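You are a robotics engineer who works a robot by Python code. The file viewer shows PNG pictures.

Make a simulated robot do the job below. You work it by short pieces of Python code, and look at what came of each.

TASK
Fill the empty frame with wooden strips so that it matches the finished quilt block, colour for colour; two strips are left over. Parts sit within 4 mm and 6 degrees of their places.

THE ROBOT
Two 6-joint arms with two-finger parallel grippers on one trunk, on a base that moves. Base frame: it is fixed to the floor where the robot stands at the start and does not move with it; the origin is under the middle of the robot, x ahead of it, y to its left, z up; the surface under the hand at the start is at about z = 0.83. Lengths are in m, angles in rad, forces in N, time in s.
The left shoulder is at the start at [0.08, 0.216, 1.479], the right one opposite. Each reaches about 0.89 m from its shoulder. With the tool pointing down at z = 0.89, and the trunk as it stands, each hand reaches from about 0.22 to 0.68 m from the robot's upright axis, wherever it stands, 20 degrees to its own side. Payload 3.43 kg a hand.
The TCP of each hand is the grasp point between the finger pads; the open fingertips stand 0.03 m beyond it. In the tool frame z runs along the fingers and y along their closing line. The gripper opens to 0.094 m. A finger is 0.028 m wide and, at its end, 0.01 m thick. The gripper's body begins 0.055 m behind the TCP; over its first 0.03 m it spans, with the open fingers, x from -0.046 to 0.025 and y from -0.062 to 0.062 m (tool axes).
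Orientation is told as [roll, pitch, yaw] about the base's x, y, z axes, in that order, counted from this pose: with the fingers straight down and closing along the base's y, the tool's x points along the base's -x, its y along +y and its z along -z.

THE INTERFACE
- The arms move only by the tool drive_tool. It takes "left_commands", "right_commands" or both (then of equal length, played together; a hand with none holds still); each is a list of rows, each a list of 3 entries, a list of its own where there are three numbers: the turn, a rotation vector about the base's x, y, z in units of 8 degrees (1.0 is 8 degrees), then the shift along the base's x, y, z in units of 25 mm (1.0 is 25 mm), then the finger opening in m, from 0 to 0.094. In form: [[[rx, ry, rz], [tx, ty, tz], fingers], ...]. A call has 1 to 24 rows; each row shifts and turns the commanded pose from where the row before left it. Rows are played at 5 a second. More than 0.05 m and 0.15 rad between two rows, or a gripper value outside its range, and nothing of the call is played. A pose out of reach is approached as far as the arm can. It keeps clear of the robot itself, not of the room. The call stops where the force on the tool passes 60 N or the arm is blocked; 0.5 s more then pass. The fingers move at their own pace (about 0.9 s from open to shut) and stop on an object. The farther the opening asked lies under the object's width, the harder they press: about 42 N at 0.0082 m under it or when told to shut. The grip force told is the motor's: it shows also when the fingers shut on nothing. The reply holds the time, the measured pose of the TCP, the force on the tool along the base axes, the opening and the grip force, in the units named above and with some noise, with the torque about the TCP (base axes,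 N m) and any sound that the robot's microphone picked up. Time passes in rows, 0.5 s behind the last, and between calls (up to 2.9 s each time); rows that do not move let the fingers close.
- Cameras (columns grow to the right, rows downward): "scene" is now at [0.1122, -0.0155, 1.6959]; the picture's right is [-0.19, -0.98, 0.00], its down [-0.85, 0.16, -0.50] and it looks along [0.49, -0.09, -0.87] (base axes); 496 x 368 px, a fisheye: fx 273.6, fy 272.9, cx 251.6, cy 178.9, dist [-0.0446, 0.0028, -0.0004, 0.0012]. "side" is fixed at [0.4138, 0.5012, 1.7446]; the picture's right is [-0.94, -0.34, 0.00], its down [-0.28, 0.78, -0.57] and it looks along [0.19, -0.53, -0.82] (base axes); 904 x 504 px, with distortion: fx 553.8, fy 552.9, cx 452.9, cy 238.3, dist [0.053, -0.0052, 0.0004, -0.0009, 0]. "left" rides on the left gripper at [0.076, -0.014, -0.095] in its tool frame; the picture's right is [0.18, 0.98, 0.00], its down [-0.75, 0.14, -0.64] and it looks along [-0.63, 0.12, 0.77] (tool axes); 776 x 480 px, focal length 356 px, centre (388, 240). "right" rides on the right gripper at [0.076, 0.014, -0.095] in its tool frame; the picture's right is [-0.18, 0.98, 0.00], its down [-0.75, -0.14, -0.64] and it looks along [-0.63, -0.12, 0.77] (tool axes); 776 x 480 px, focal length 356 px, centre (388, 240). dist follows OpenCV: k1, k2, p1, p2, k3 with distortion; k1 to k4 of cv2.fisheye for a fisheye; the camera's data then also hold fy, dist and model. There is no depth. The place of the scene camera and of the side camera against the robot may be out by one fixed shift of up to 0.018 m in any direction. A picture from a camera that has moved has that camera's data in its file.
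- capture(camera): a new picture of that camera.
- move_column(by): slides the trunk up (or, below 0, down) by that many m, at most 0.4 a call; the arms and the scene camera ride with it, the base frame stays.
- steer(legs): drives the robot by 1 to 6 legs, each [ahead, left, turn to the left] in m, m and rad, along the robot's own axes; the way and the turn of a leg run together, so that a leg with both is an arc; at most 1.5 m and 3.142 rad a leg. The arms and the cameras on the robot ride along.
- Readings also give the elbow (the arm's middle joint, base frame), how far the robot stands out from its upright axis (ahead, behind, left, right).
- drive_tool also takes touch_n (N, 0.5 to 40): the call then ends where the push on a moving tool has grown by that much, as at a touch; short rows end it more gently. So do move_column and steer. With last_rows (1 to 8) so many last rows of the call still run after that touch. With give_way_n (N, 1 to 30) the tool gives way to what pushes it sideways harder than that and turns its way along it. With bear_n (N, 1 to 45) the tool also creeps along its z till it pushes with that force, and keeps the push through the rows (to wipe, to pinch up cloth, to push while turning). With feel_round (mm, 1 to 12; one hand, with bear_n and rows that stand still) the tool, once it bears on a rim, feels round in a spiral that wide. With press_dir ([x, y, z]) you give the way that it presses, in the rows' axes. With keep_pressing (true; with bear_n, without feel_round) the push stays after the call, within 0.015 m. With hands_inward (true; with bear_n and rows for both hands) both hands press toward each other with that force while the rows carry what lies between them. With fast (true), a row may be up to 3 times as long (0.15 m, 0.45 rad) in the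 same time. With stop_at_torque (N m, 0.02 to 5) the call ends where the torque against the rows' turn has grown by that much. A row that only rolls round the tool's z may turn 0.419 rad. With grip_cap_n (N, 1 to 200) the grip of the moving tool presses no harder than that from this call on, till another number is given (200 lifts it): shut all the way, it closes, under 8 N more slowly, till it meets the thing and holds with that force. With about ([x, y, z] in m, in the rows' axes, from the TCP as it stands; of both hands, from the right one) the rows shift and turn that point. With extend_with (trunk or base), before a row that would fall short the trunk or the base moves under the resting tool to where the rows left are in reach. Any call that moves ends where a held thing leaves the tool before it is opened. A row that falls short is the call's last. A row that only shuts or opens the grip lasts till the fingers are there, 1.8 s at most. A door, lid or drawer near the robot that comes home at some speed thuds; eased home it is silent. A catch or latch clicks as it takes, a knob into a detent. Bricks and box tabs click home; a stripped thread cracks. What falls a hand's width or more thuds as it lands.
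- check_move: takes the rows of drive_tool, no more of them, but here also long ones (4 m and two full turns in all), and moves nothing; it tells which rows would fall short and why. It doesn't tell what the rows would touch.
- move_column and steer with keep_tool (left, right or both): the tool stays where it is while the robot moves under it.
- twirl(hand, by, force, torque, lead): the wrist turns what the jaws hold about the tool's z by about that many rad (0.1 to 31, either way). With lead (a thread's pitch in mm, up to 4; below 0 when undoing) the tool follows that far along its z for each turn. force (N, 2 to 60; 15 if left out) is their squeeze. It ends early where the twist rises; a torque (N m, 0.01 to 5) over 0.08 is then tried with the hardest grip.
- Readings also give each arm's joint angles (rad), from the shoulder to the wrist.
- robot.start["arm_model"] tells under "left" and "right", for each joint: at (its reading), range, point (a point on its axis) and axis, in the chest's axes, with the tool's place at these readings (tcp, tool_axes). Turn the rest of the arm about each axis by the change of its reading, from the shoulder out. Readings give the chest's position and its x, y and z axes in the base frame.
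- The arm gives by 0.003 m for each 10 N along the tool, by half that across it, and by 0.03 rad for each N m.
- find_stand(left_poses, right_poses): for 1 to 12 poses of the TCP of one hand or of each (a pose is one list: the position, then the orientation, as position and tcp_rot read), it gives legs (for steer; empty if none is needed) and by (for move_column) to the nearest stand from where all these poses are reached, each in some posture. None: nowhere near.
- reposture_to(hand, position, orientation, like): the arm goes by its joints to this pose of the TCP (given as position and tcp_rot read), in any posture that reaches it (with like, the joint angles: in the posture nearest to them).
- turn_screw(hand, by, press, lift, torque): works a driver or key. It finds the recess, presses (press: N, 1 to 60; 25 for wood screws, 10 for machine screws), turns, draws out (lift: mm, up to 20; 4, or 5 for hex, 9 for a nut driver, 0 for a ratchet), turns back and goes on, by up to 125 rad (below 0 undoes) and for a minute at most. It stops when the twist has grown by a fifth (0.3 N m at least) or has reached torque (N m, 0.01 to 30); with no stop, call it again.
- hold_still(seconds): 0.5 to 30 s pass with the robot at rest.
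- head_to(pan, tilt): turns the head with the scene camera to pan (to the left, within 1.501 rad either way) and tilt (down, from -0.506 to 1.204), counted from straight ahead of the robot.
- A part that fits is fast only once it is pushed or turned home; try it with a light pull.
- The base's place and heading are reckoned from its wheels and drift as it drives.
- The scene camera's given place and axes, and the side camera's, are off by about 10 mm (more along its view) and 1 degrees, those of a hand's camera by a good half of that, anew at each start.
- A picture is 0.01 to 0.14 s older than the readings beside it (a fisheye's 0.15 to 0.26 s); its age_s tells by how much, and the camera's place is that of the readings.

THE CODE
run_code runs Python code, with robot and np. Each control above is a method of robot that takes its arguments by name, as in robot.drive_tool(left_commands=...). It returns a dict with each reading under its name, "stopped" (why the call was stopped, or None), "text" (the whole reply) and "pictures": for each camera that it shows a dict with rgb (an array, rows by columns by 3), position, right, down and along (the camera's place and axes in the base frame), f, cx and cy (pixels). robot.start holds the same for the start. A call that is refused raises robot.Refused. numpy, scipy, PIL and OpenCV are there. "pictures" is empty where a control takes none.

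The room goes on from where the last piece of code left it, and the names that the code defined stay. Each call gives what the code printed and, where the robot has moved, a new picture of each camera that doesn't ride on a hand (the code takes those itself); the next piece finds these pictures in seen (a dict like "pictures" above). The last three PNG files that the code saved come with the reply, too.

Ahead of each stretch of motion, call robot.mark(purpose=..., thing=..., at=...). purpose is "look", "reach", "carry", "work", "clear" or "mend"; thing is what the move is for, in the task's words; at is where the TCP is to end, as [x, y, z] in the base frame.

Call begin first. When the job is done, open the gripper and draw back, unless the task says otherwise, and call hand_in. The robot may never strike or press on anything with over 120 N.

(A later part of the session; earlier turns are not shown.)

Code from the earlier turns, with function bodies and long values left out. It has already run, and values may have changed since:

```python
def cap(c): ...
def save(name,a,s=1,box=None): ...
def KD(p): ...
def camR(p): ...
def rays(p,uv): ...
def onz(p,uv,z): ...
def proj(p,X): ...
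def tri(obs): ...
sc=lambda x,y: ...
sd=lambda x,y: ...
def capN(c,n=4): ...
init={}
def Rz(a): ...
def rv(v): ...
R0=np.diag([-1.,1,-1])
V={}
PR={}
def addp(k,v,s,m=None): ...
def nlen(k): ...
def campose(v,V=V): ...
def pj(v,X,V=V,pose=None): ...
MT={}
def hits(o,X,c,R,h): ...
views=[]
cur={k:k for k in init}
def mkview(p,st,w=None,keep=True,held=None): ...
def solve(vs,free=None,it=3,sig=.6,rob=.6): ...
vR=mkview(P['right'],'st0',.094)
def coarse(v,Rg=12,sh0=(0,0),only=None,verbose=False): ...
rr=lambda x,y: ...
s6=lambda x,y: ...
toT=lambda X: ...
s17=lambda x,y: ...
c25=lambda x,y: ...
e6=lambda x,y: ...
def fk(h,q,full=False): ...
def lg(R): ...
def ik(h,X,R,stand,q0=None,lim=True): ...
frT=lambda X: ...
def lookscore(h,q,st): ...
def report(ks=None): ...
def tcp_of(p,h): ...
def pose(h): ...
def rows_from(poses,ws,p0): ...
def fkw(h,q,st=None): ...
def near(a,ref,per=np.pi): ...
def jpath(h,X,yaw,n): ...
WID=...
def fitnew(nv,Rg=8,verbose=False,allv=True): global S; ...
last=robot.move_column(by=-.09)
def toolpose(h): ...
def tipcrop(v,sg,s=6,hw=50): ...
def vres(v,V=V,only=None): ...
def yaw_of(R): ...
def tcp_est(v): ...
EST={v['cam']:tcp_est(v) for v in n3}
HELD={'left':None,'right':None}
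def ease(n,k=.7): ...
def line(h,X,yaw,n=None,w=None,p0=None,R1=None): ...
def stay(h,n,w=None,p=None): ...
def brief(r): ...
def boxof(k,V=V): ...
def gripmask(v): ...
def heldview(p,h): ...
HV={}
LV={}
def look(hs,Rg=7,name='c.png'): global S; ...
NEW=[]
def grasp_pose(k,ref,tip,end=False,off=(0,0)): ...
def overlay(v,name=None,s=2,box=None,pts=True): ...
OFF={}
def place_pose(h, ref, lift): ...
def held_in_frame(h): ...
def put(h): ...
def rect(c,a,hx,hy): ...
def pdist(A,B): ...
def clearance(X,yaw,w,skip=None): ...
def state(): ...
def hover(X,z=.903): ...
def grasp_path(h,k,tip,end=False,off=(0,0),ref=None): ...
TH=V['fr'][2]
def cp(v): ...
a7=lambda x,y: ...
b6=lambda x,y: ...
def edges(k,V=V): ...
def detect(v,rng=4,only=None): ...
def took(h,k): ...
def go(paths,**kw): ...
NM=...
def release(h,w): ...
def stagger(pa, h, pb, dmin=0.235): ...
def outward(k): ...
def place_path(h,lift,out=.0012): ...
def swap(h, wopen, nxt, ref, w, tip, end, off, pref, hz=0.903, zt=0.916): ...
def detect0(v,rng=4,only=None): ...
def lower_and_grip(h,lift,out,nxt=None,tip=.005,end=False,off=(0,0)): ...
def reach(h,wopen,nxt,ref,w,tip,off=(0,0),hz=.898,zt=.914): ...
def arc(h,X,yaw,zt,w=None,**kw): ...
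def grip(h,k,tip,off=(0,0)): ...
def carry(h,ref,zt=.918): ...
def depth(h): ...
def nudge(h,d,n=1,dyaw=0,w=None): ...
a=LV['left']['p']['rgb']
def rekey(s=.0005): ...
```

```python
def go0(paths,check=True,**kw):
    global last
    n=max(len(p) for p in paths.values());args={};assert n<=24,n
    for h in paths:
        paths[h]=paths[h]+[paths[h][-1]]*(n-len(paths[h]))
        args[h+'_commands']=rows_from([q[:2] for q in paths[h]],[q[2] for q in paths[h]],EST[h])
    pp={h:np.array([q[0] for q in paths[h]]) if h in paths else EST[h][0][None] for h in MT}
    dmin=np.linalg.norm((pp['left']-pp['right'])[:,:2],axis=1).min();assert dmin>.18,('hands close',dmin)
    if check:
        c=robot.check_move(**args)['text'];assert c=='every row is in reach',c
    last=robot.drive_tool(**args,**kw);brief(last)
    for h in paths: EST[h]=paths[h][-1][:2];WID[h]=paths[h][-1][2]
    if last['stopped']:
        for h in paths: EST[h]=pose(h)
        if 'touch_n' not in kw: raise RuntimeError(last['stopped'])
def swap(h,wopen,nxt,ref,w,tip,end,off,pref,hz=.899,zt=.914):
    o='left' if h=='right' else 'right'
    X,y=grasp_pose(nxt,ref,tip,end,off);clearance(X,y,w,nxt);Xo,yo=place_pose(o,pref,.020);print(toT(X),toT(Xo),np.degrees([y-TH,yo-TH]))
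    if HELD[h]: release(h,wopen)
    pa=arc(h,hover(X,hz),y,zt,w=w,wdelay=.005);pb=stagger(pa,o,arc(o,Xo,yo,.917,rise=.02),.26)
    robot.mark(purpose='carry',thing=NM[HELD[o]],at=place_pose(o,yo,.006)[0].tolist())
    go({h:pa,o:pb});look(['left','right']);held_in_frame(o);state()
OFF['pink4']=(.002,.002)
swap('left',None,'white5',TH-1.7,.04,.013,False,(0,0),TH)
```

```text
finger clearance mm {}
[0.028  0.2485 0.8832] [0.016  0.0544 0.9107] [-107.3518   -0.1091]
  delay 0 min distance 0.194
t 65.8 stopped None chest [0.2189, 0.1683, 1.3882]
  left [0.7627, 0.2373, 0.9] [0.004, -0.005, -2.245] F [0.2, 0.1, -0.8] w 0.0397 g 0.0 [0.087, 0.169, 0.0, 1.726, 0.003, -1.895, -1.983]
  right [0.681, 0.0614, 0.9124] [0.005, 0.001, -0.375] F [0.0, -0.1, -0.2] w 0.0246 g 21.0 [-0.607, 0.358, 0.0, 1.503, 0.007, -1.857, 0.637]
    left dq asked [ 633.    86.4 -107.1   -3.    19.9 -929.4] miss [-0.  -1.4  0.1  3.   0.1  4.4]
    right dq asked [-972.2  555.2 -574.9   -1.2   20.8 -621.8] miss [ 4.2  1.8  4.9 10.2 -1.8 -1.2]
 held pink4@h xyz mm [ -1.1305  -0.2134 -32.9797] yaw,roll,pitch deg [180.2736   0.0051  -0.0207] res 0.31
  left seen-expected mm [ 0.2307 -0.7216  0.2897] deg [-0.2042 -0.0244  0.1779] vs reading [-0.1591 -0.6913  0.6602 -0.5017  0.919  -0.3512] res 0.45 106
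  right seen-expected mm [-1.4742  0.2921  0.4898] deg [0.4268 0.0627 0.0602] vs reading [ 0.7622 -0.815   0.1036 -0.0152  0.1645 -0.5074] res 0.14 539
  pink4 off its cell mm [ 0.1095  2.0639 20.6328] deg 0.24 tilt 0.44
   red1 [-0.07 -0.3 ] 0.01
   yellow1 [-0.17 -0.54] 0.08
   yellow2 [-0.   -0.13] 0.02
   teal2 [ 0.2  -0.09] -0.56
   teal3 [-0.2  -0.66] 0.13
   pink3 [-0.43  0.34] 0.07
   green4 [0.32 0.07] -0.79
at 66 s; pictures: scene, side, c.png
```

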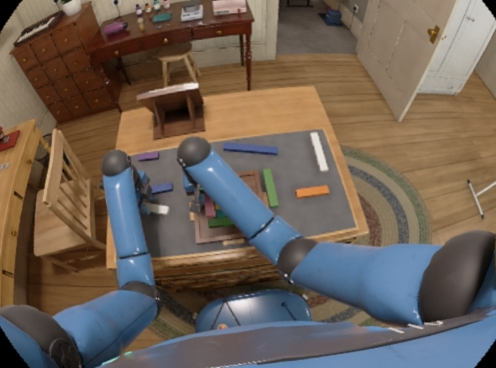

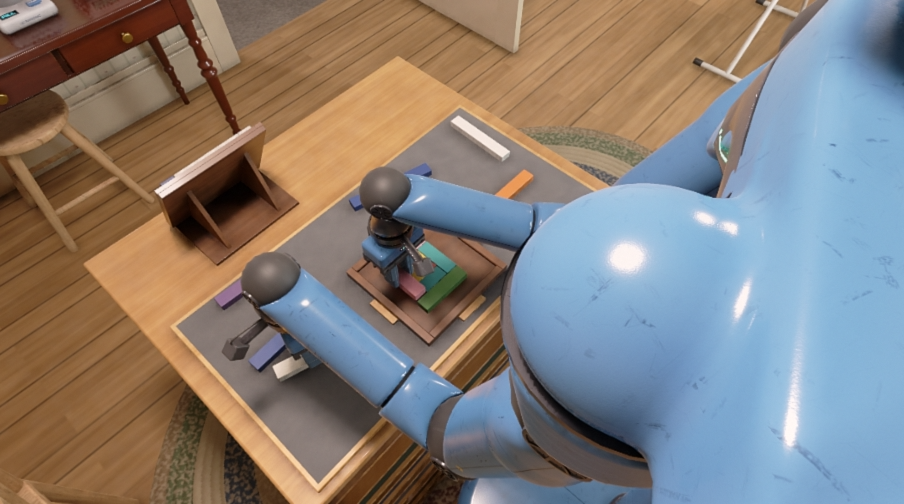

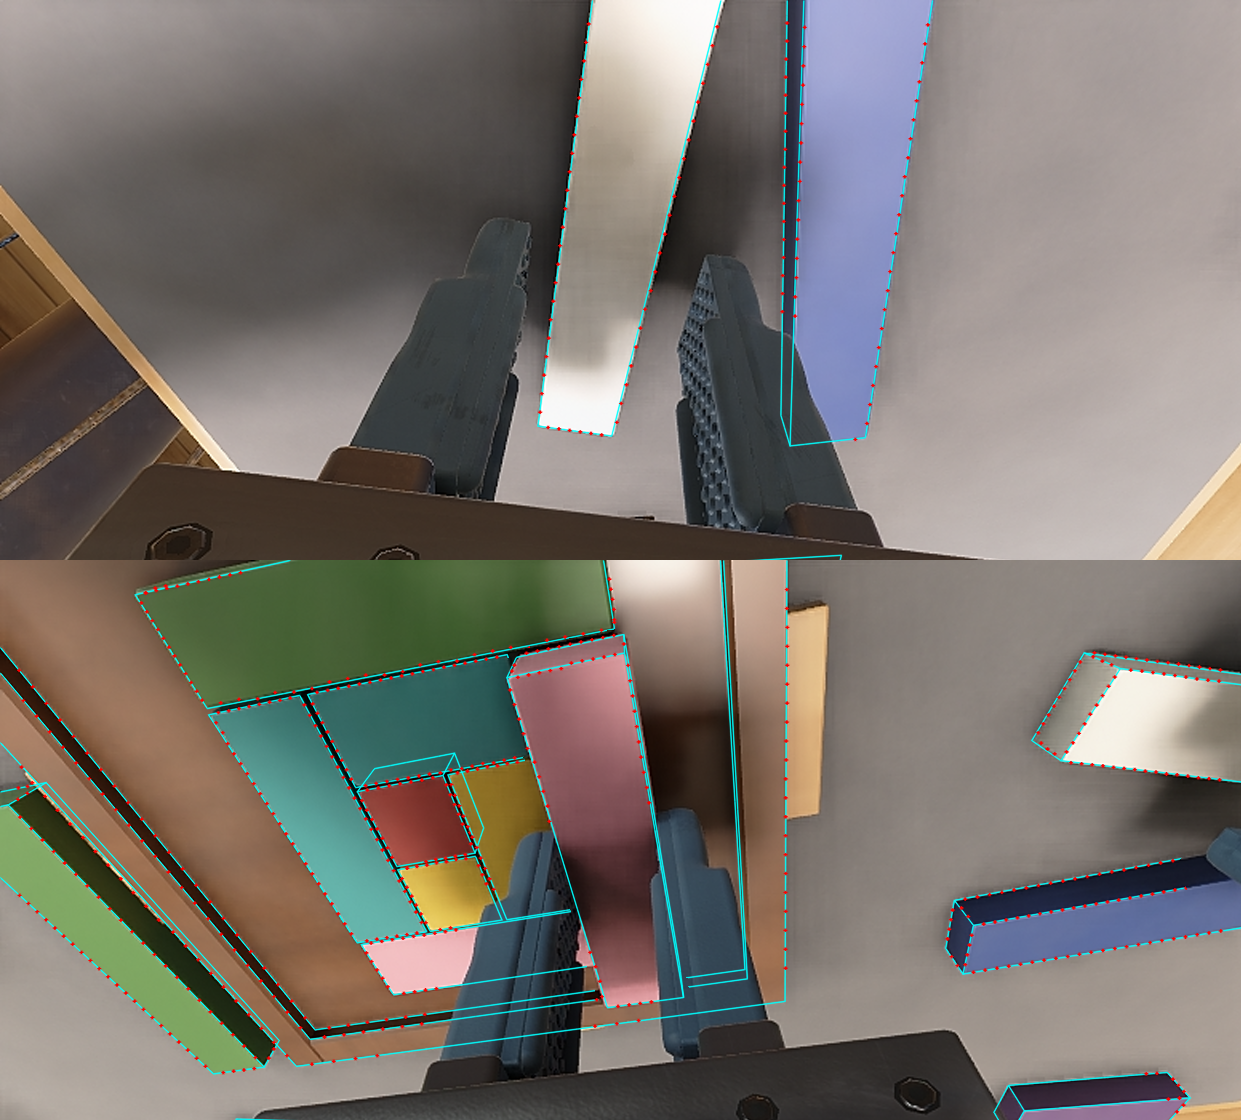

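```python
def place_path(h,lift,out=.0012):
    k=HELD[h];X,yaw=place_pose(h,yaw_of(EST[h][1]),0);R=Rz(yaw)@R0;z0=EST[h][0][2]-X[2]
    o=outward(k)*out if np.isscalar(out) else Rz(TH)@[*out,0]
    zs=[max(z0-.002,min(z0,.0175)),.0155,.0125,max(lift+.002,.009),lift];os_=[1,1,.9,.4,0]
    return [(X+[0,0,z]+o*s,R,WID[h]) for z,s in zip(zs,os_)]
OFF['pink4']=(-.0002,-.0001);rekey()
lower_and_grip('right',depth('right')+.004,(.0022,.002),'white5',.013)
a=LV['right']['p']['rgb'];save('a.png',a,8,(656,110,776,240))
```

```text
finger clearance mm {}
t 67.8 stopped None chest [0.2191, 0.1685, 1.3882]
  left [0.7646, 0.2382, 0.8839] [-0.002, 0.001, -2.253] F [0.4, 0.3, 0.6] w 0.0246 g 21.5 [0.086, 0.161, 0.0, 1.686, -0.002, -1.847, -1.988]
  right [0.6807, 0.0612, 0.9005] [-0.002, -0.005, -0.383] F [0.7, -0.5, -0.1] w 0.0246 g 20.2 [-0.611, 0.347, 0.0, 1.478, -0.005, -1.822, 0.644]
    right dq asked [ -0.5  -9.2 -24.6  -7.8  32.9   2.5] miss [-3.5 -1.8 -0.4 -4.2  2.1  4.5]
    left dq asked [ -0.3  -8.5 -40.2  -3.5  47.3  -4.3] miss [-0.7  0.5  0.2 -1.5  0.7 -0.7]
 held white5@h xyz mm [ -1.9105   0.2876 -33.3942] yaw,roll,pitch deg [180.1563  -0.0237  -0.1635] res 0.41
 held pink4@h xyz mm [ -1.0239  -0.2993 -33.0034] yaw,roll,pitch deg [180.3276   0.0043   0.0281] res 0.29
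  left seen-expected mm [0.0118 0.1078 0.3694] deg [ 0.104  -0.1832 -0.16  ] vs reading [ 0.1416 -1.2674  0.8271  0.8266  0.5606  1.3505] res 0.32 64
  right seen-expected mm [-0.0308  0.2284 -0.1536] deg [-0.2792 -0.2108 -0.26  ] vs reading [ 0.5579  0.2473 -0.3251 -0.1739 -0.7718 -0.7618] res 0.12 482
  pink4 off its cell mm [ 0.0198 -0.0973  8.2712] deg -0.21 tilt 0.38
   red1 [-0.06 -0.3 ] 0.01
   yellow1 [-0.17 -0.54] 0.06
   yellow2 [-0.05 -0.34] 0.04
   teal2 [0.17 0.03] -0.59
   teal3 [-0.18 -0.61] 0.1
   pink3 [-0.41 -0.11] 0.02
   green4 [0.19 0.24] -0.58
at 68 s; pictures: scene, side, c.png, a.png
```

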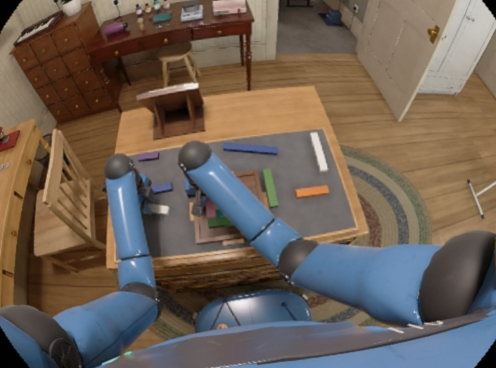

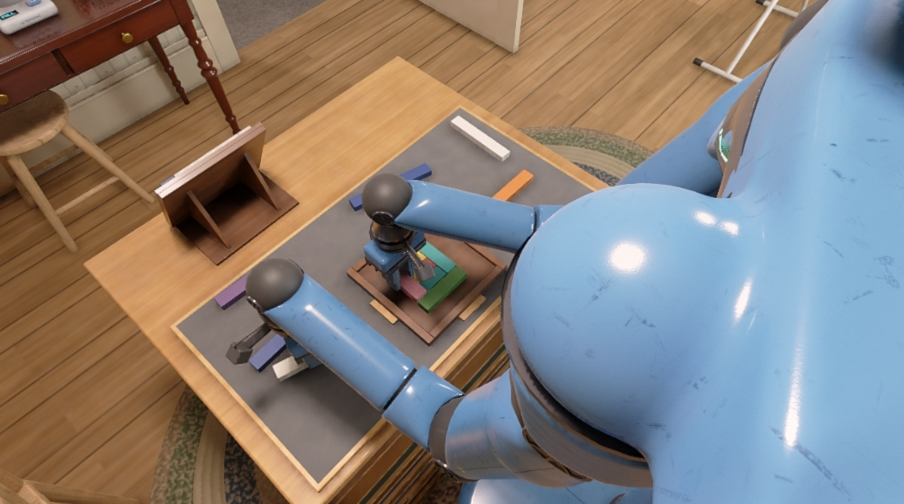

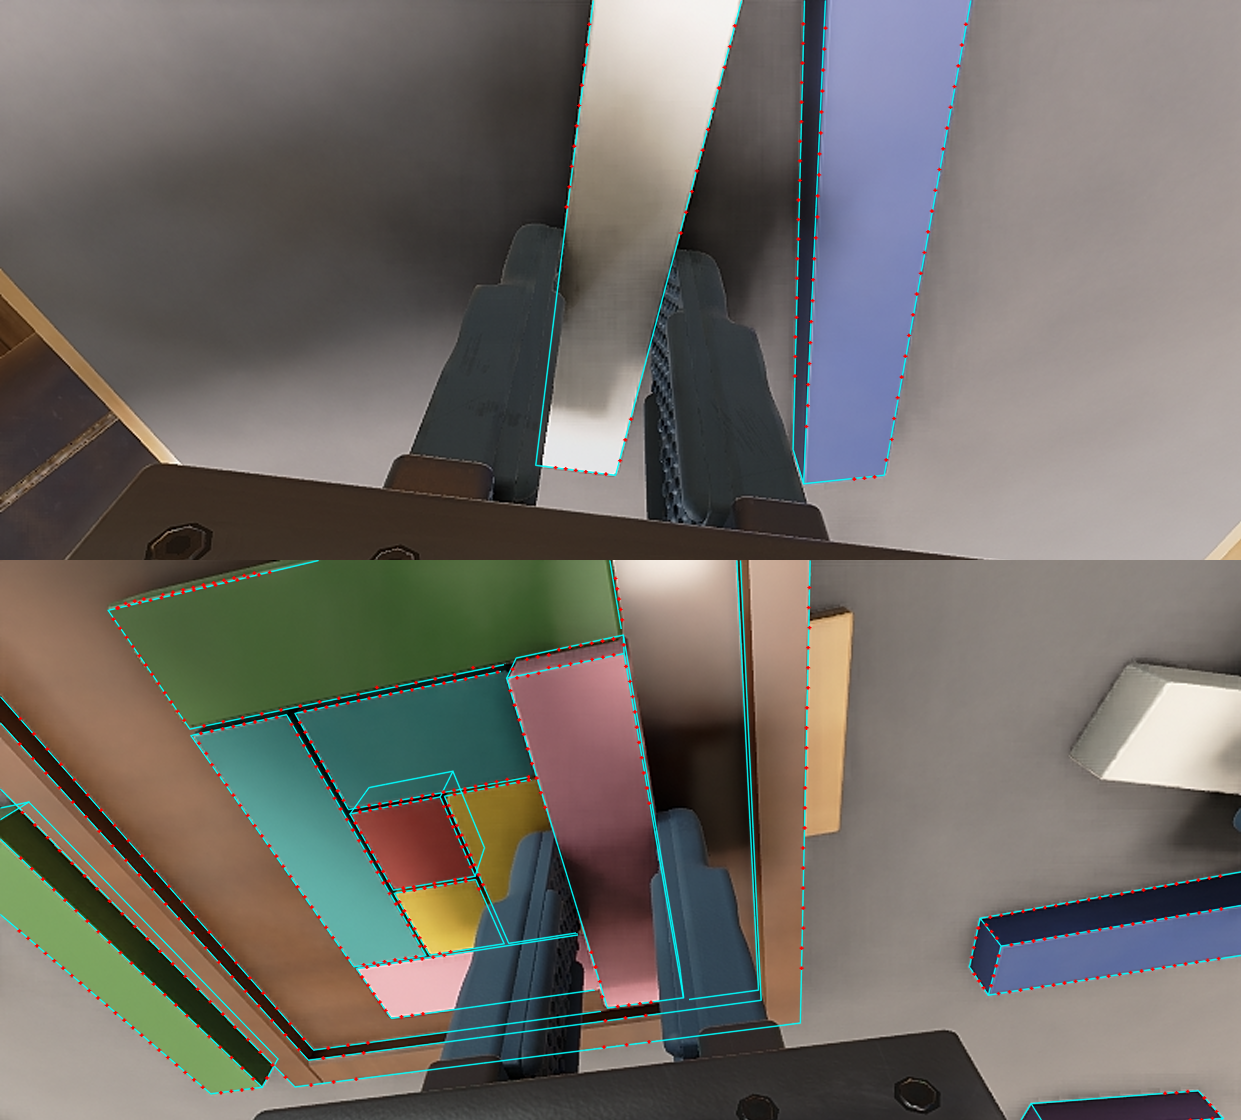

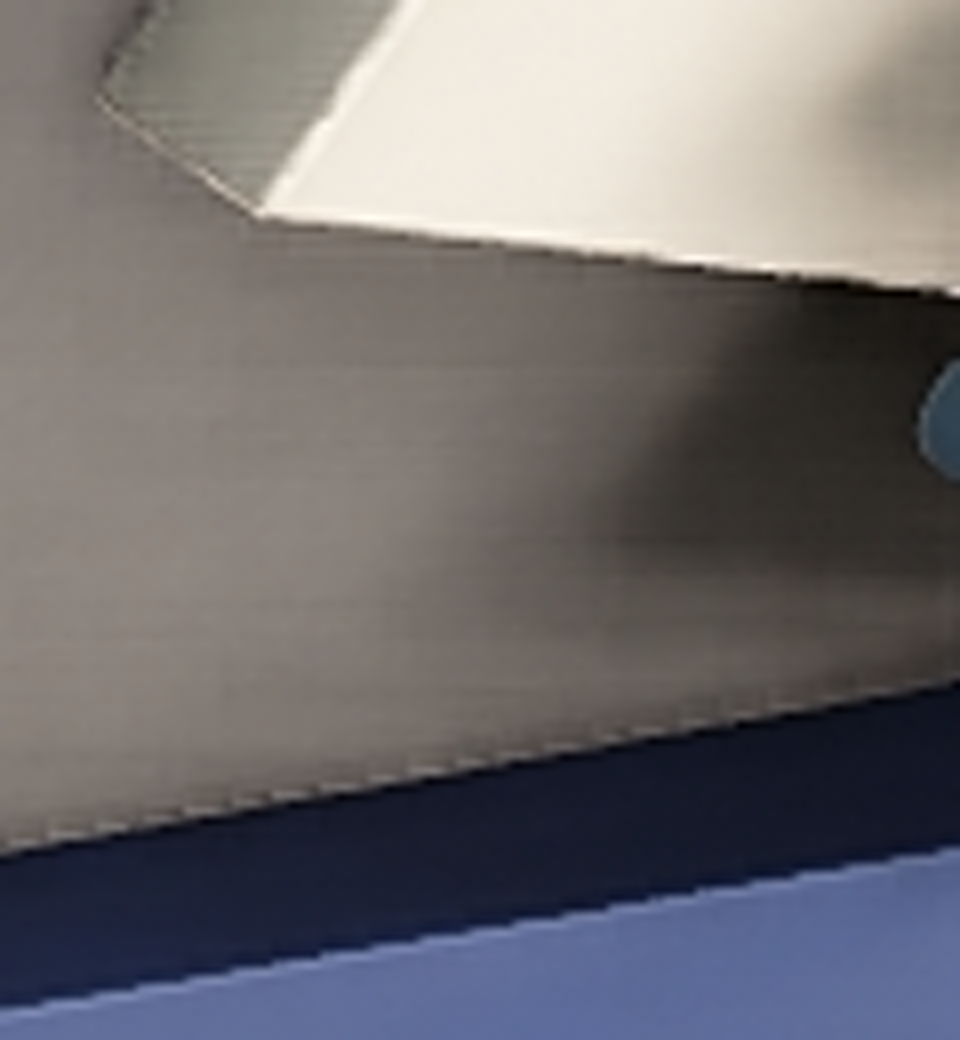

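```python
SRC={}
def refit_held(h):
    # pose in the hand from the hand's measured pose at the grasp, with the strip still on the mat
    k=HELD[h];c,R,hh=boxof(k);x,Rt=tcp_est(LV[h]);Q=Rt@R0.T;l=Q.T@(c-x);d=Q.T@R[:,0];d*=np.sign(d[0])
    addp(k+'@h',[l[0],0,0,2+l[2],0,-np.arcsin(d[2])],[.0004,.0004,.004,.00008,.002,.0008]);print(' from grasp',l*1000,np.degrees(-d[2]));HV[h]=heldview(LV[h]['p'],h)
refit_held('left')
reach('right',.028,'green5',TH,.031,.013,off=(0,-.0004),hz=.897)
```

```text
from grasp [  0.2134  -0.0665 -35.8273] -0.195708265463911
 held white5@h xyz mm [  0.4006   0.7688 -35.7918] yaw,roll,pitch deg [ 0.0879  0.004  -0.1947] res 0.34
  finger clearance mm {'frame': 3.2}
[ 0.0403 -0.1337  0.8833] 0.01155786618011998
  pink4 off its cell mm [ 0.0198 -0.0973  8.2712] deg -0.21 tilt 0.38
t 68.6 stopped None chest [0.2191, 0.1685, 1.3882]
  left [0.7646, 0.2382, 0.8839] [-0.002, 0.001, -2.253] F [0.3, 0.2, -0.1] w 0.0246 g 21.5 [0.086, 0.161, 0.0, 1.686, -0.002, -1.847, -1.988]
  right [0.6809, 0.0612, 0.9002] [-0.004, -0.005, -0.383] F [-0.3, -0.3, -0.4] w 0.0277 g 0.1 [-0.611, 0.347, 0.0, 1.477, -0.005, -1.82, 0.644]
t 70.8 stopped None chest [0.2191, 0.1685, 1.3882]
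  left [0.7646, 0.2382, 0.8839] [-0.002, 0.001, -2.253] F [0.7, 0.0, -0.7] w 0.0246 g 21.2 [0.086, 0.161, 0.0, 1.686, -0.002, -1.847, -1.988]
  right [0.6362, -0.1242, 0.897] [0.001, -0.006, -0.376] F [0.0, 0.3, 0.0] w 0.0306 g 0.1 [-0.202, 0.192, 0.0, 1.691, 0.0, -1.878, 0.229]
    right dq asked [ 408.2 -151.6  208.9    5.7  -59.6 -416.6] miss [ 0.8 -3.4  5.1 -0.7  1.6  1.6]
  right seen-expected mm [-0.1913 -0.5464 -0.3624] deg [-0.1058 -0.3745 -0.0775] vs reading [-0.5708 -0.6191  0.3801 -0.0756  1.0046 -1.3012] res 0.17 448
   red1 [-0.07 -0.26] 0.01
   yellow1 [-0.15 -0.51] 0.11
   yellow2 [-0.09 -0.28] 0.09
   teal2 [0.15 0.07] -0.59
   teal3 [-0.23 -0.57] 0.03
   pink3 [-0.42 -0.09] -0.08
   green4 [0.17 0.27] -0.59
   pink4 [ 0.01 -0.06] -0.22
at 71 s; pictures: scene, side, c.png
```

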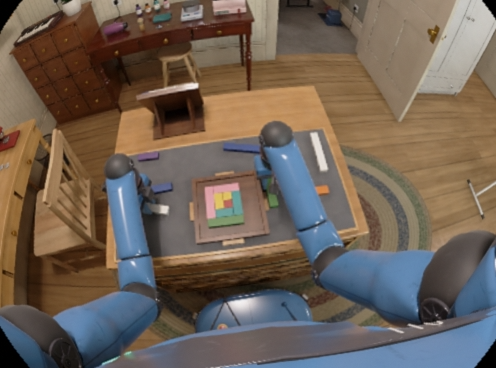

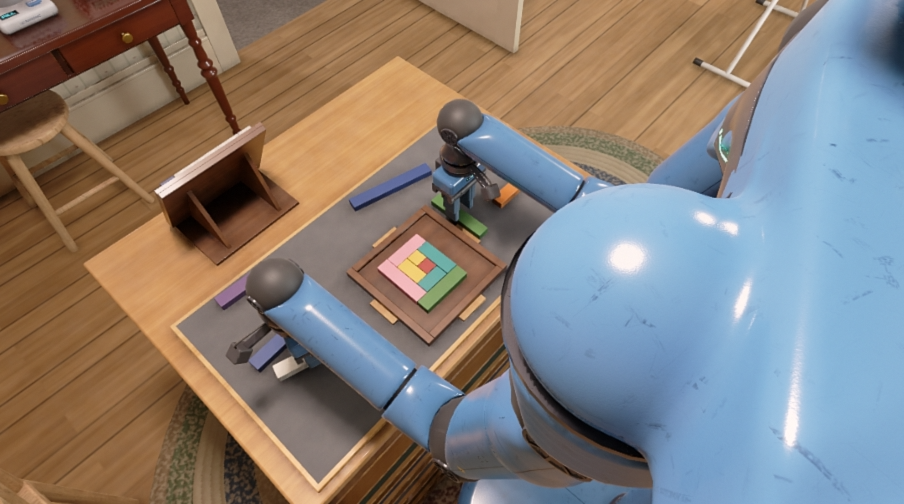

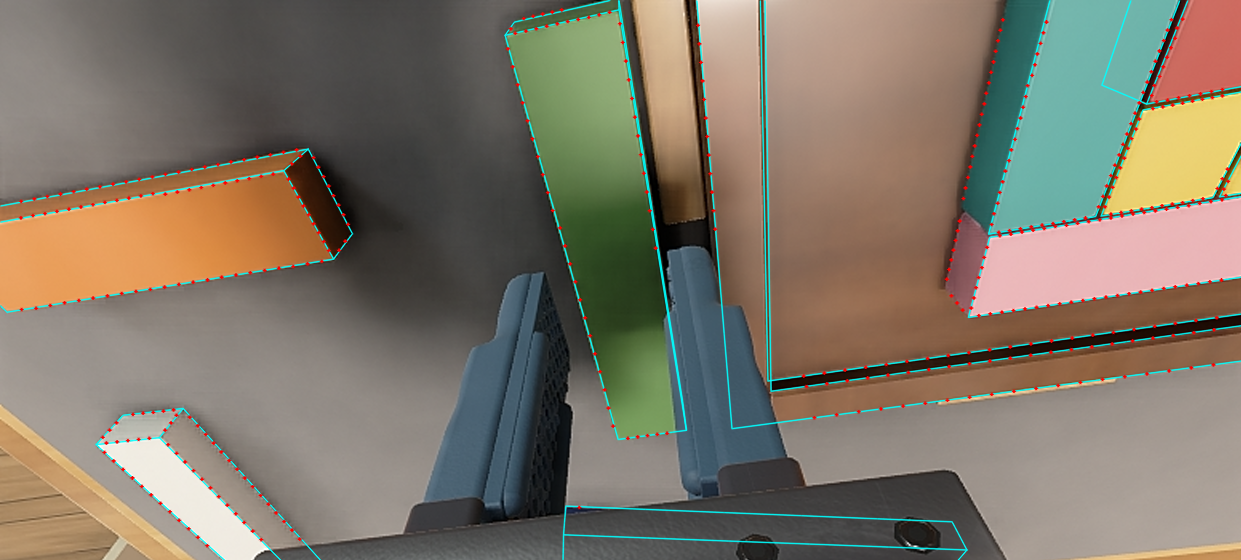

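```python
h16=lambda x,y:np.array([(x+.5)/1.6-.5,(y+.5)/1.6-.5])
X,e=tri([(cp(LV['right']),h16(705,218)),(cp(vR),rr(919,287))]);print(toT(X),X[2]-V['zm'][0],e)
def boxof(k,V=V):
    pt,g,H=V['dim'];x,y,a=V[k][:3];hh=np.array([nlen(k)*pt-g,pt-g,H])/2
    if len(V[k])==7: hh[:2]+=V[k][6]
    if len(V[k])>=6: return np.array([x,y,V[k][3]]),Rz(a)@rv([V[k][4],V[k][5],0]),hh
    z0=V['zm'][0]+(V['frd'][2] if (k=='red1' or '@f' in k) else 0)
    if len(V[k])==4: hh[:2]+=V[k][3]
    return np.array([x,y,z0+H/2]),Rz(a),hh
# bright and dark strips look a little wider or narrower: give each its own edge margin
for k in list(V):
    if k[-1:].isdigit() and k.split('@')[0] in init or k.endswith('@f'):
        if len(V[k])==3: V[k]=np.r_[V[k],0];PR[k]=(np.r_[PR[k][0],0],np.r_[PR[k][1],.0002])
def put(h):
    k=HELD[h];c,a=held_in_frame(h);addp(k+'@f',[c[0],c[1],a,V[k][3]],[.001,.001,.02,.00015]);cur[k]=k+'@f';HELD[h]=None;NEW.append(k+'@f')
def rekey(s=.0005):
    rekey.n+=1;NEW[:]=[]
    for k,q in list(cur.items()):
        if '@f' in q: nk='%s@f%d'%(k,rekey.n);addp(nk,V[q],[s,s,s*10,.0001]);cur[k]=nk;NEW.append(nk)
rekey.n=10
def refit_held(h):
    k=HELD[h];c,R,hh=boxof(k);x,Rt=tcp_est(LV[h]);Q=Rt@R0.T;l=Q.T@(c-x);d=Q.T@R[:,0];d*=np.sign(d[0])
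    addp(k+'@h',[l[0],0,0,2+l[2],0,-np.arcsin(d[2]),V[k][3]],[.0004,.0004,.004,.00015,.002,.0015,.0003]);print(' from grasp',l*1000,np.degrees(-d[2]));HV[h]=heldview(LV[h]['p'],h)
for v in views:
    if 'tips' not in v: detect(v,2 if v['cam'] in MT else 1.5)
S=solve(views,it=5,rob=.6);report();state();print({k:round(V[k][3]*1000,2) for k in init})
for h in MT: EST[h]=tcp_est(LV[h])
refit_held('left');print(toT(EST['right'][0]),toT(np.r_[V['green5'][:2],0]))
```

```text
[ 0.0299 -0.1067  0.8468] 0.006614848676129714 [array([-0. , -0.1]), array([-0.,  0.])]
c_scene [-0.0174 -0.01   -0.0024 -0.0066 -0.0016  0.016 ] [0.007  0.0072 0.0033 0.007  0.0068 0.0033]
c_side [-0.0063 -0.0127 -0.0102  0.0099 -0.0034  0.0124] [0.0044 0.0037 0.0022 0.004  0.0049 0.0021]
c_left [-0.0056 -0.0093 -0.0023  0.0044  0.0003  0.0068] [0.0005 0.0005 0.0004 0.0001 0.0001 0.0003]
c_right [-0.0208  0.0052  0.0027  0.0005 -0.0036 -0.0091] [0.0004 0.0004 0.0004 0.0001 0.0002 0.0003]
dim [0.026  0.0012 0.015 ] [0.     0.0001 0.    ]
zm [0.8403] [0.0003]
fr [ 0.6469  0.0168 -0.374 ] [0.0001 0.0001 0.0005]
frd [0.0912 0.1052 0.0099 0.0166] [0.0001 0.0001 0.0001 0.0001]
red1 [ 0.6467  0.0166 -0.3735 -0.    ] [0.0001 0.0001 0.0024 0.    ]
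st0 [0.0032 0.0048 0.0018] [0.0005 0.0005 0.001 ]
   red1 [-0.06 -0.28] 0.03
   yellow1 [-0.16 -0.61] 0.11
   yellow2 [-0.07 -0.36] 0.04
   teal2 [0.18 0.04] -0.58
   teal3 [-0.21 -0.57] -0.02
   pink3 [-0.44 -0.13] -0.07
   green4 [0.23 0.25] -0.64
   pink4 [ 0.01 -0.1 ] -0.23
{'white6': np.float64(0.25), 'yellow2': np.float64(0.17), 'teal3': np.float64(-0.05), 'orange4': np.float64(0.02), 'yellow1': np.float64(0.07), 'pink4': np.float64(0.09), 'green5': np.float64(-0.05), 'blue7': np.float64(0.05), 'pink3': np.float64(0.09), 'purple3': np.float64(-0.01), 'blue6': np.float64(-0.14), 'white5': np.float64(0.13), 'green4': np.float64(-0.08), 'teal2': np.float64(-0.1), 'red1': np.float64(-0.03)}
 from grasp [ -0.3476  -0.3828 -35.2517] -0.16842266734811664
 held white5@h xyz mm [ -0.4974   0.3808 -35.2626] yaw,roll,pitch deg [ 0.1064  0.0001 -0.162 ] res 0.1
[ 0.0404 -0.1342  0.8965] [ 0.0405 -0.1333  0.    ]
at 71 s; pictures: none, as the robot has not moved
```

```python
def took(h,k):
    c,R,hh=boxof(cur[k]);x,Rt=EST[h];Q=Rt@R0.T;l=Q.T@(c-x)
    addp(k+'@h',[l[0],0,0,2+l[2],0,0,V[k][3]],[.001,.0004,.004,.0004,.003,.003,.0003]);HELD[h]=k;cur.pop(k)
grip('right','green5',.013,(-.002,0));refit_held('right');print(depth('right'))
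OFF['green5']=(0,-.002);carry('right',TH,.92)
```

```text
Traceback (most recent call last):
  File "code45", line 5, in <module>
    grip('right','green5',.013,(-.002,0));refit_held('right');print(depth('right'))
    ~~~~^^^^^^^^^^^^^^^^^^^^^^^^^^^^^^^^^
  File "code36", line 3, in grip
    g=grasp_path(h,k,tip,False,off);robot.mark(purpose='reach',thing=NM[k],at=g[-1][0].tolist())
  File "code22", line 3, in grasp_path
    X,yaw=grasp_pose(k,yaw_of(EST[h][1]),tip,end,off);clearance(X,yaw,WID[h],k)
          ~~~~~~~~~~^^^^^^^^^^^^^^^^^^^^^^^^^^^^^^^^^
  File "code18", line 98, in grasp_pose
    x,y,a=V[cur[k]];yaw=near(a+(np.pi/2 if end else 0),ref,np.pi/2 if nlen(k)==1 else np.pi)
    ^^^^^
ValueError: too many values to unpack (expected 3)
at 71 s; pictures: none, as the robot has not moved
```

```python
def grasp_pose(k,ref,tip,end=False,off=(0,0)):
    x,y,a=V[cur[k]][:3];yaw=near(a+(np.pi/2 if end else 0),ref,np.pi)
    return np.r_[x,y,V['zm'][0]+tip+.03]+Rz(yaw)@[*off,0],yaw
grip('right','green5',.013,(-.002,0));refit_held('right');print(depth('right'))
OFF['green5']=(0,-.002);carry('right',TH,.92)
```

```text
finger clearance mm {'frame': 2.7}
t 72.5 stopped None chest [0.2191, 0.1684, 1.3882]
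  left [0.7646, 0.2382, 0.8839] [-0.002, 0.001, -2.253] F [0.0, 0.3, 0.3] w 0.0246 g 20.8 [0.086, 0.161, 0.0, 1.686, -0.002, -1.847, -1.988]
  right [0.635, -0.1209, 0.8842] [0.002, 0.003, -0.375] F [0.0, -0.5, 0.8] w 0.0246 g 20.4 [-0.204, 0.187, 0.0, 1.658, 0.002, -1.847, 0.232]
    right dq asked [ -2.3  -7.2 -32.3   1.7  32.6   0.6] miss [ 0.3  2.2 -0.7  0.3 -1.6  2.4]
 held green5@h xyz mm [  1.6515  -0.2363 -35.4472] yaw,roll,pitch deg [0.2543 0.0139 0.0364] res 0.11
  right seen-expected mm [0.3751 0.1017 0.3596] deg [ 0.1122  0.0753 -0.0966] vs reading [-1.1752 -1.5074 -0.1757 -0.3208 -0.1793 -1.1363] res 0.13 383
 from grasp [  1.7681  -0.2833 -35.8587] -0.1109927407341446
 held green5@h xyz mm [  1.7972  -0.276  -35.8337] yaw,roll,pitch deg [ 0.2794  0.006  -0.1056] res 0.13
0.0016655427824989189
t 74.3 stopped None chest [0.2191, 0.1684, 1.3882]
  left [0.7647, 0.2382, 0.8838] [-0.002, 0.001, -2.253] F [-0.2, 0.7, 0.1] w 0.0246 g 21.1 [0.086, 0.161, 0.0, 1.686, -0.002, -1.847, -1.99]
  right [0.6264, -0.0318, 0.9126] [0.002, 0.005, -0.375] F [0.5, -0.2, 0.2] w 0.0246 g 21.4 [-0.419, 0.171, 0.0, 1.772, 0.003, -1.946, 0.447]
    right dq asked [-215.8  -16.   116.8   -1.7  -99.2  219.1] miss [ 0.8 -0.  -2.8  2.7  0.2 -4.1]
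 held green5@h xyz mm [  1.7591  -0.2958 -35.8154] yaw,roll,pitch deg [ 0.2435  0.0048 -0.1156] res 0.22
  right seen-expected mm [ 0.0523  0.1935 -0.2128] deg [0.1986 0.2968 0.2172] vs reading [ 0.2806 -0.8041  0.4166 -0.135   0.837  -0.0192] res 0.12 557
  green5 off its cell mm [-0.3096 -1.7299 19.7901] deg 0.17 tilt 0.25
   red1 [-0.06 -0.2 ] 0.02
   yellow1 [-0.17 -0.54] 0.12
   yellow2 [-0.01 -0.15] -0.0
   teal2 [0.19 0.17] -0.55
   teal3 [-0.18 -0.5 ] -0.1
   pink3 [-0.43 -0.15] -0.16
   green4 [0.17 0.15] -0.6
   pink4 [0.25 0.08] -0.59
at 74 s; pictures: scene, side, b.png, c.png
```

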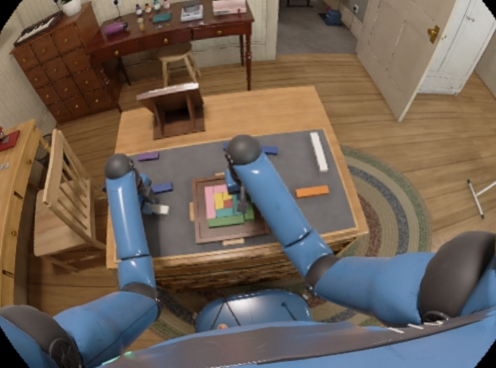

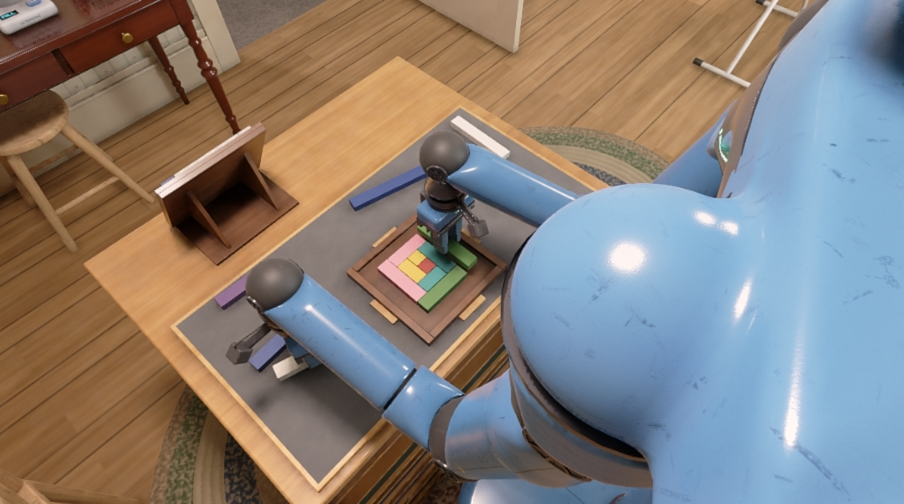

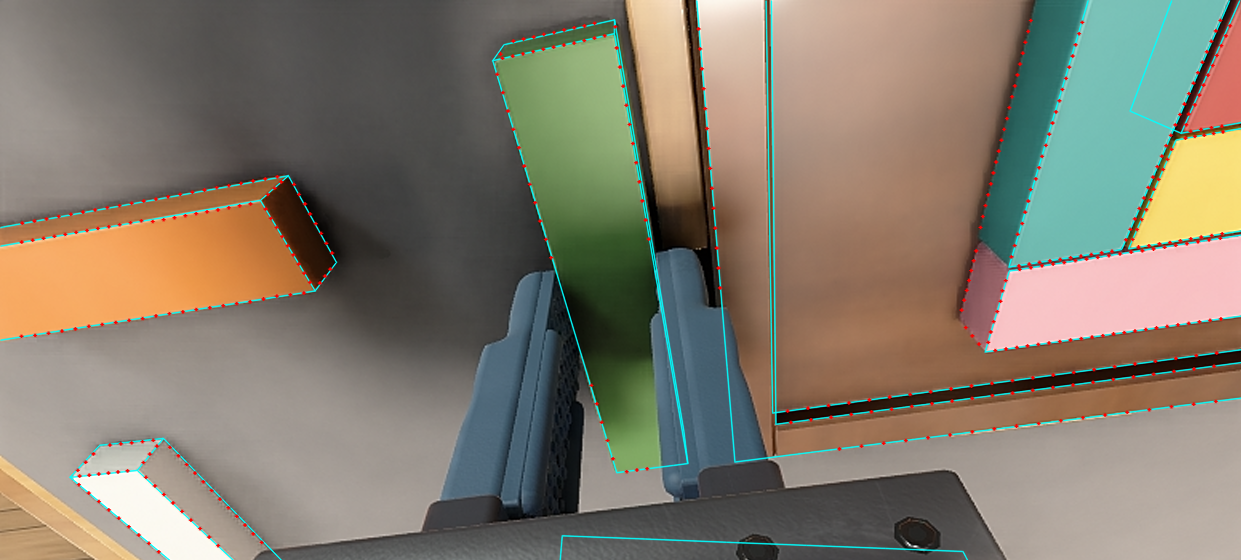

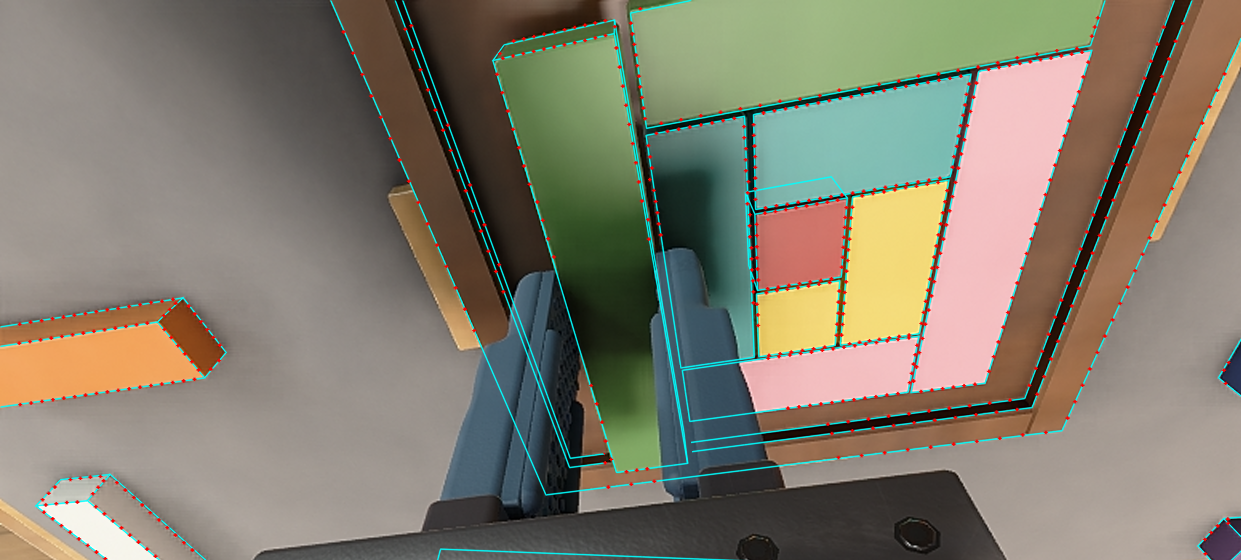

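```python
OFF['green5']=(0,.0004);rekey()
lower_and_grip('right',depth('right')+.0039,.0022)
```

```text
t 75.6 stopped None chest [0.2191, 0.1685, 1.3882]
  left [0.7646, 0.2382, 0.8839] [-0.002, 0.001, -2.253] F [0.5, 0.3, 0.9] w 0.0246 g 21.1 [0.086, 0.161, 0.0, 1.686, -0.002, -1.847, -1.988]
  right [0.6265, -0.0299, 0.8996] [0.0, -0.003, -0.375] F [-0.6, -0.1, -0.2] w 0.0246 g 20.9 [-0.426, 0.162, 0.0, 1.738, -0.003, -1.897, 0.452]
    right dq asked [ -6.7  -9.  -33.9  -4.1  47.8   8.2] miss [-0.3  0.  -0.1 -1.9  1.2 -3.2]
 held green5@h xyz mm [  1.7834  -0.3345 -35.814 ] yaw,roll,pitch deg [ 0.2141  0.0063 -0.1145] res 0.15
  right seen-expected mm [ 0.114  -0.229   0.0496] deg [-0.0955 -0.066   0.1913] vs reading [-0.0278 -1.2387  0.3556 -0.5181  0.2393  0.9412] res 0.09 518
  green5 off its cell mm [0.2455 0.1778 5.6663] deg 0.16 tilt 0.22
   red1 [-0.05 -0.17] 0.03
   yellow1 [-0.22 -0.32] 0.1
   yellow2 [-0.05 -0.04] -0.06
   teal2 [0.14 0.29] -0.5
   teal3 [-0.22 -0.1 ] 0.13
   pink3 [-0.41 -0.06] -0.17
   green4 [-0.07  0.03] -0.89
   pink4 [0.18 0.13] -0.57
at 76 s; pictures: scene, side, c.png
```

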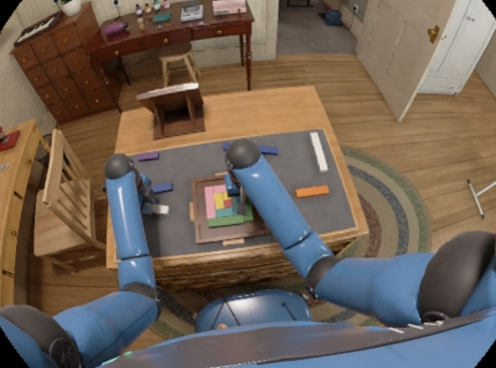

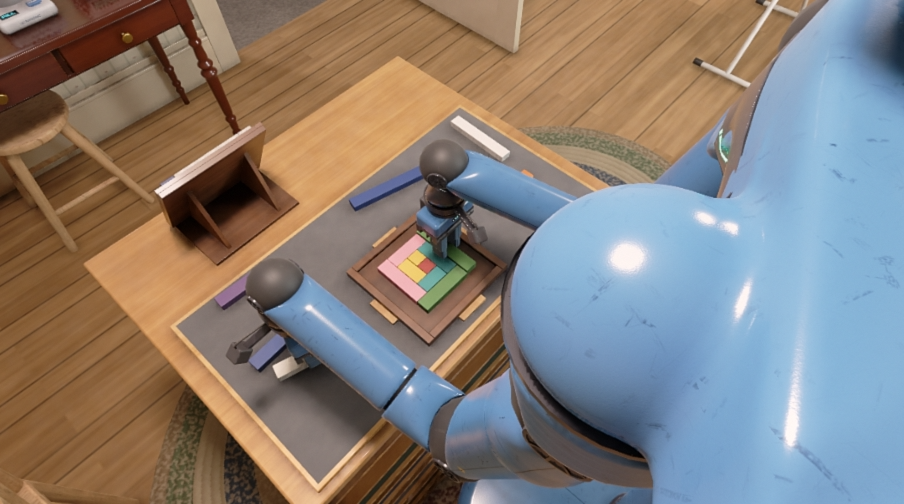

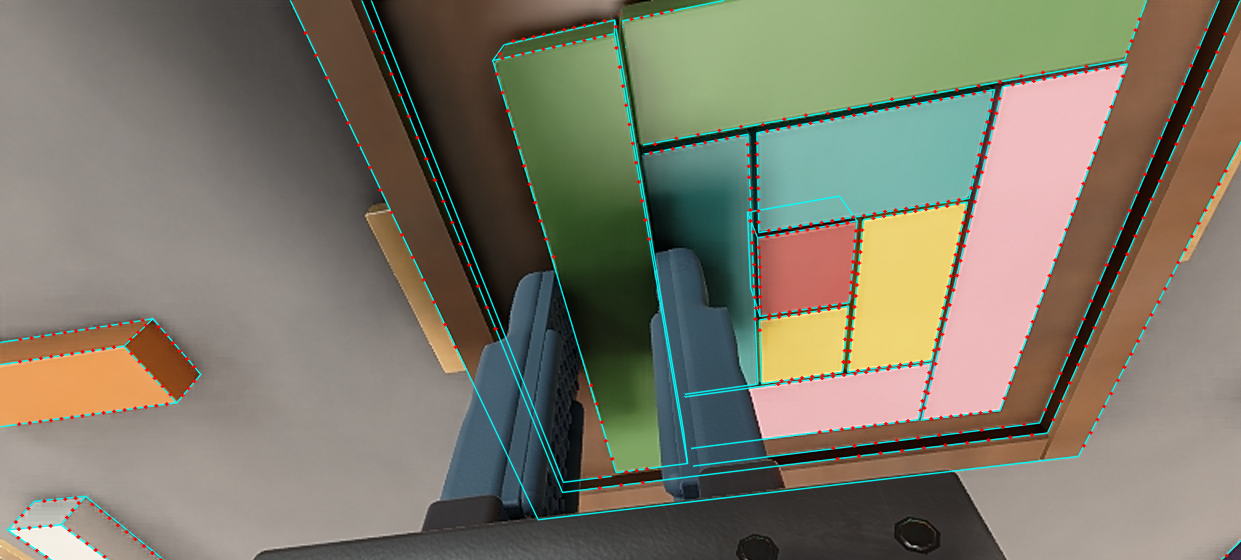

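```python
release('right',.028);look(['right'],Rg=5,name='b.png');state()
def swap(h,nxt,ref,w,tip,off,pref,hz=.898,zt=.914):
    o='left' if h=='right' else 'right'
    X,y=grasp_pose(nxt,ref,tip,False,off);clearance(X,y,w,nxt);Xo,yo=place_pose(o,pref,.020);print(toT(X),toT(Xo),np.degrees([y-TH,yo-TH]))
    pa=arc(h,hover(X,hz),y,zt,w=w,wdelay=.005);pb=stagger(pa,o,arc(o,Xo,yo,.92,rise=.02),.26)
    robot.mark(purpose='carry',thing=NM[HELD[o]],at=place_pose(o,yo,.0055)[0].tolist())
    go({h:pa,o:pb});look(['left','right']);held_in_frame(o);state()
OFF['white5']=(.0015,0)
swap('right','white6',TH,.04,.0135,(-.013,0),TH-1.57)
```

```text
green5 off its cell mm [0.2455 0.1778 5.6663] deg 0.16 tilt 0.22
t 76.4 stopped None chest [0.2191, 0.1684, 1.3882]
  left [0.7646, 0.2382, 0.8839] [-0.002, 0.001, -2.253] F [0.0, 0.4, 0.4] w 0.0246 g 20.8 [0.086, 0.161, 0.0, 1.686, -0.002, -1.847, -1.988]
  right [0.6264, -0.0297, 0.8998] [0.001, -0.003, -0.375] F [0.1, 0.0, 0.3] w 0.0274 g 0.0 [-0.426, 0.162, 0.0, 1.738, -0.002, -1.897, 0.452]
  right seen-expected mm [-0.1004  0.1353  0.1723] deg [ 0.0176 -0.0116  0.0041] vs reading [ 0.0819 -1.1932  0.3213 -0.4463  0.1489  0.9055] res 0.1 583
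   red1 [-0.04 -0.15] 0.04
   yellow1 [-0.21 -0.26] 0.07
   yellow2 [-0.04 -0.03] -0.06
   teal2 [0.15 0.3 ] -0.5
   teal3 [-0.13 -0.15] 0.12
   pink3 [-0.42  0.03] -0.19
   green4 [-0.07  0.24] -0.91
   pink4 [0.18 0.17] -0.56
   green5 [-0.19  0.22] 0.21
  finger clearance mm {}
[ 0.1365 -0.3217  0.8837] [ 0.0793 -0.0004  0.913 ] [ -2.647  -90.0811]
  delay 0 min distance 0.301
t 79.2 stopped None chest [0.2191, 0.1686, 1.3882]
  left [0.7209, -0.0131, 0.9123] [0.0, 0.001, -1.943] F [0.0, 0.5, 0.1] w 0.0246 g 21.1 [-0.443, 0.431, 0.0, 1.389, -0.002, -1.82, -1.154]
  right [0.6576, -0.3298, 0.8987] [-0.002, 0.005, -0.425] F [0.1, 0.3, -0.1] w 0.0396 g 0.1 [0.204, 0.466, 0.0, 1.29, -0.002, -1.759, -0.126]
    right dq asked [ 633.4  300.2 -443.     1.4  141.4 -587.3] miss [-3.4  3.8 -5.  -1.4 -3.4  9.3]
    left dq asked [-526.7  271.  -296.6    2.5   23.5  832. ] miss [-2.3 -1.  -0.4 -2.5  3.5  2. ]
 held white5@h xyz mm [ -0.5387   0.3514 -35.269 ] yaw,roll,pitch deg [ 0.086  -0.0007 -0.1597] res 0.09
  left seen-expected mm [ 0.2392 -0.004  -0.4129] deg [ 0.1375 -0.0494  0.1829] vs reading [-0.2064 -0.9834  0.2383  0.2854  0.8954 -0.5365] res 0.17 507
  right seen-expected mm [0.9067 0.9656 0.3048] deg [ 0.0041  0.4015 -0.3288] vs reading [-0.1564 -0.2798  0.5642  0.8729 -0.1731  0.1714] res 0.14 122
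  white5 off its cell mm [ 1.7096  0.266  19.5463] deg 0.17 tilt 0.01
   red1 [-0.05 -0.15] 0.04
   yellow1 [-0.22 -0.33] 0.01
   yellow2 [-0.06 -0.1 ] -0.05
   teal2 [0.14 0.25] -0.6
   teal3 [-0.24 -0.02] 0.1
   pink3 [-0.45  0.09] -0.04
   green4 [0.58 0.74] -0.97
   pink4 [0.17 0.15] -0.48
   green5 [-0.21  0.31] 0.14
at 79 s; pictures: scene, side, b.png, c.png
```

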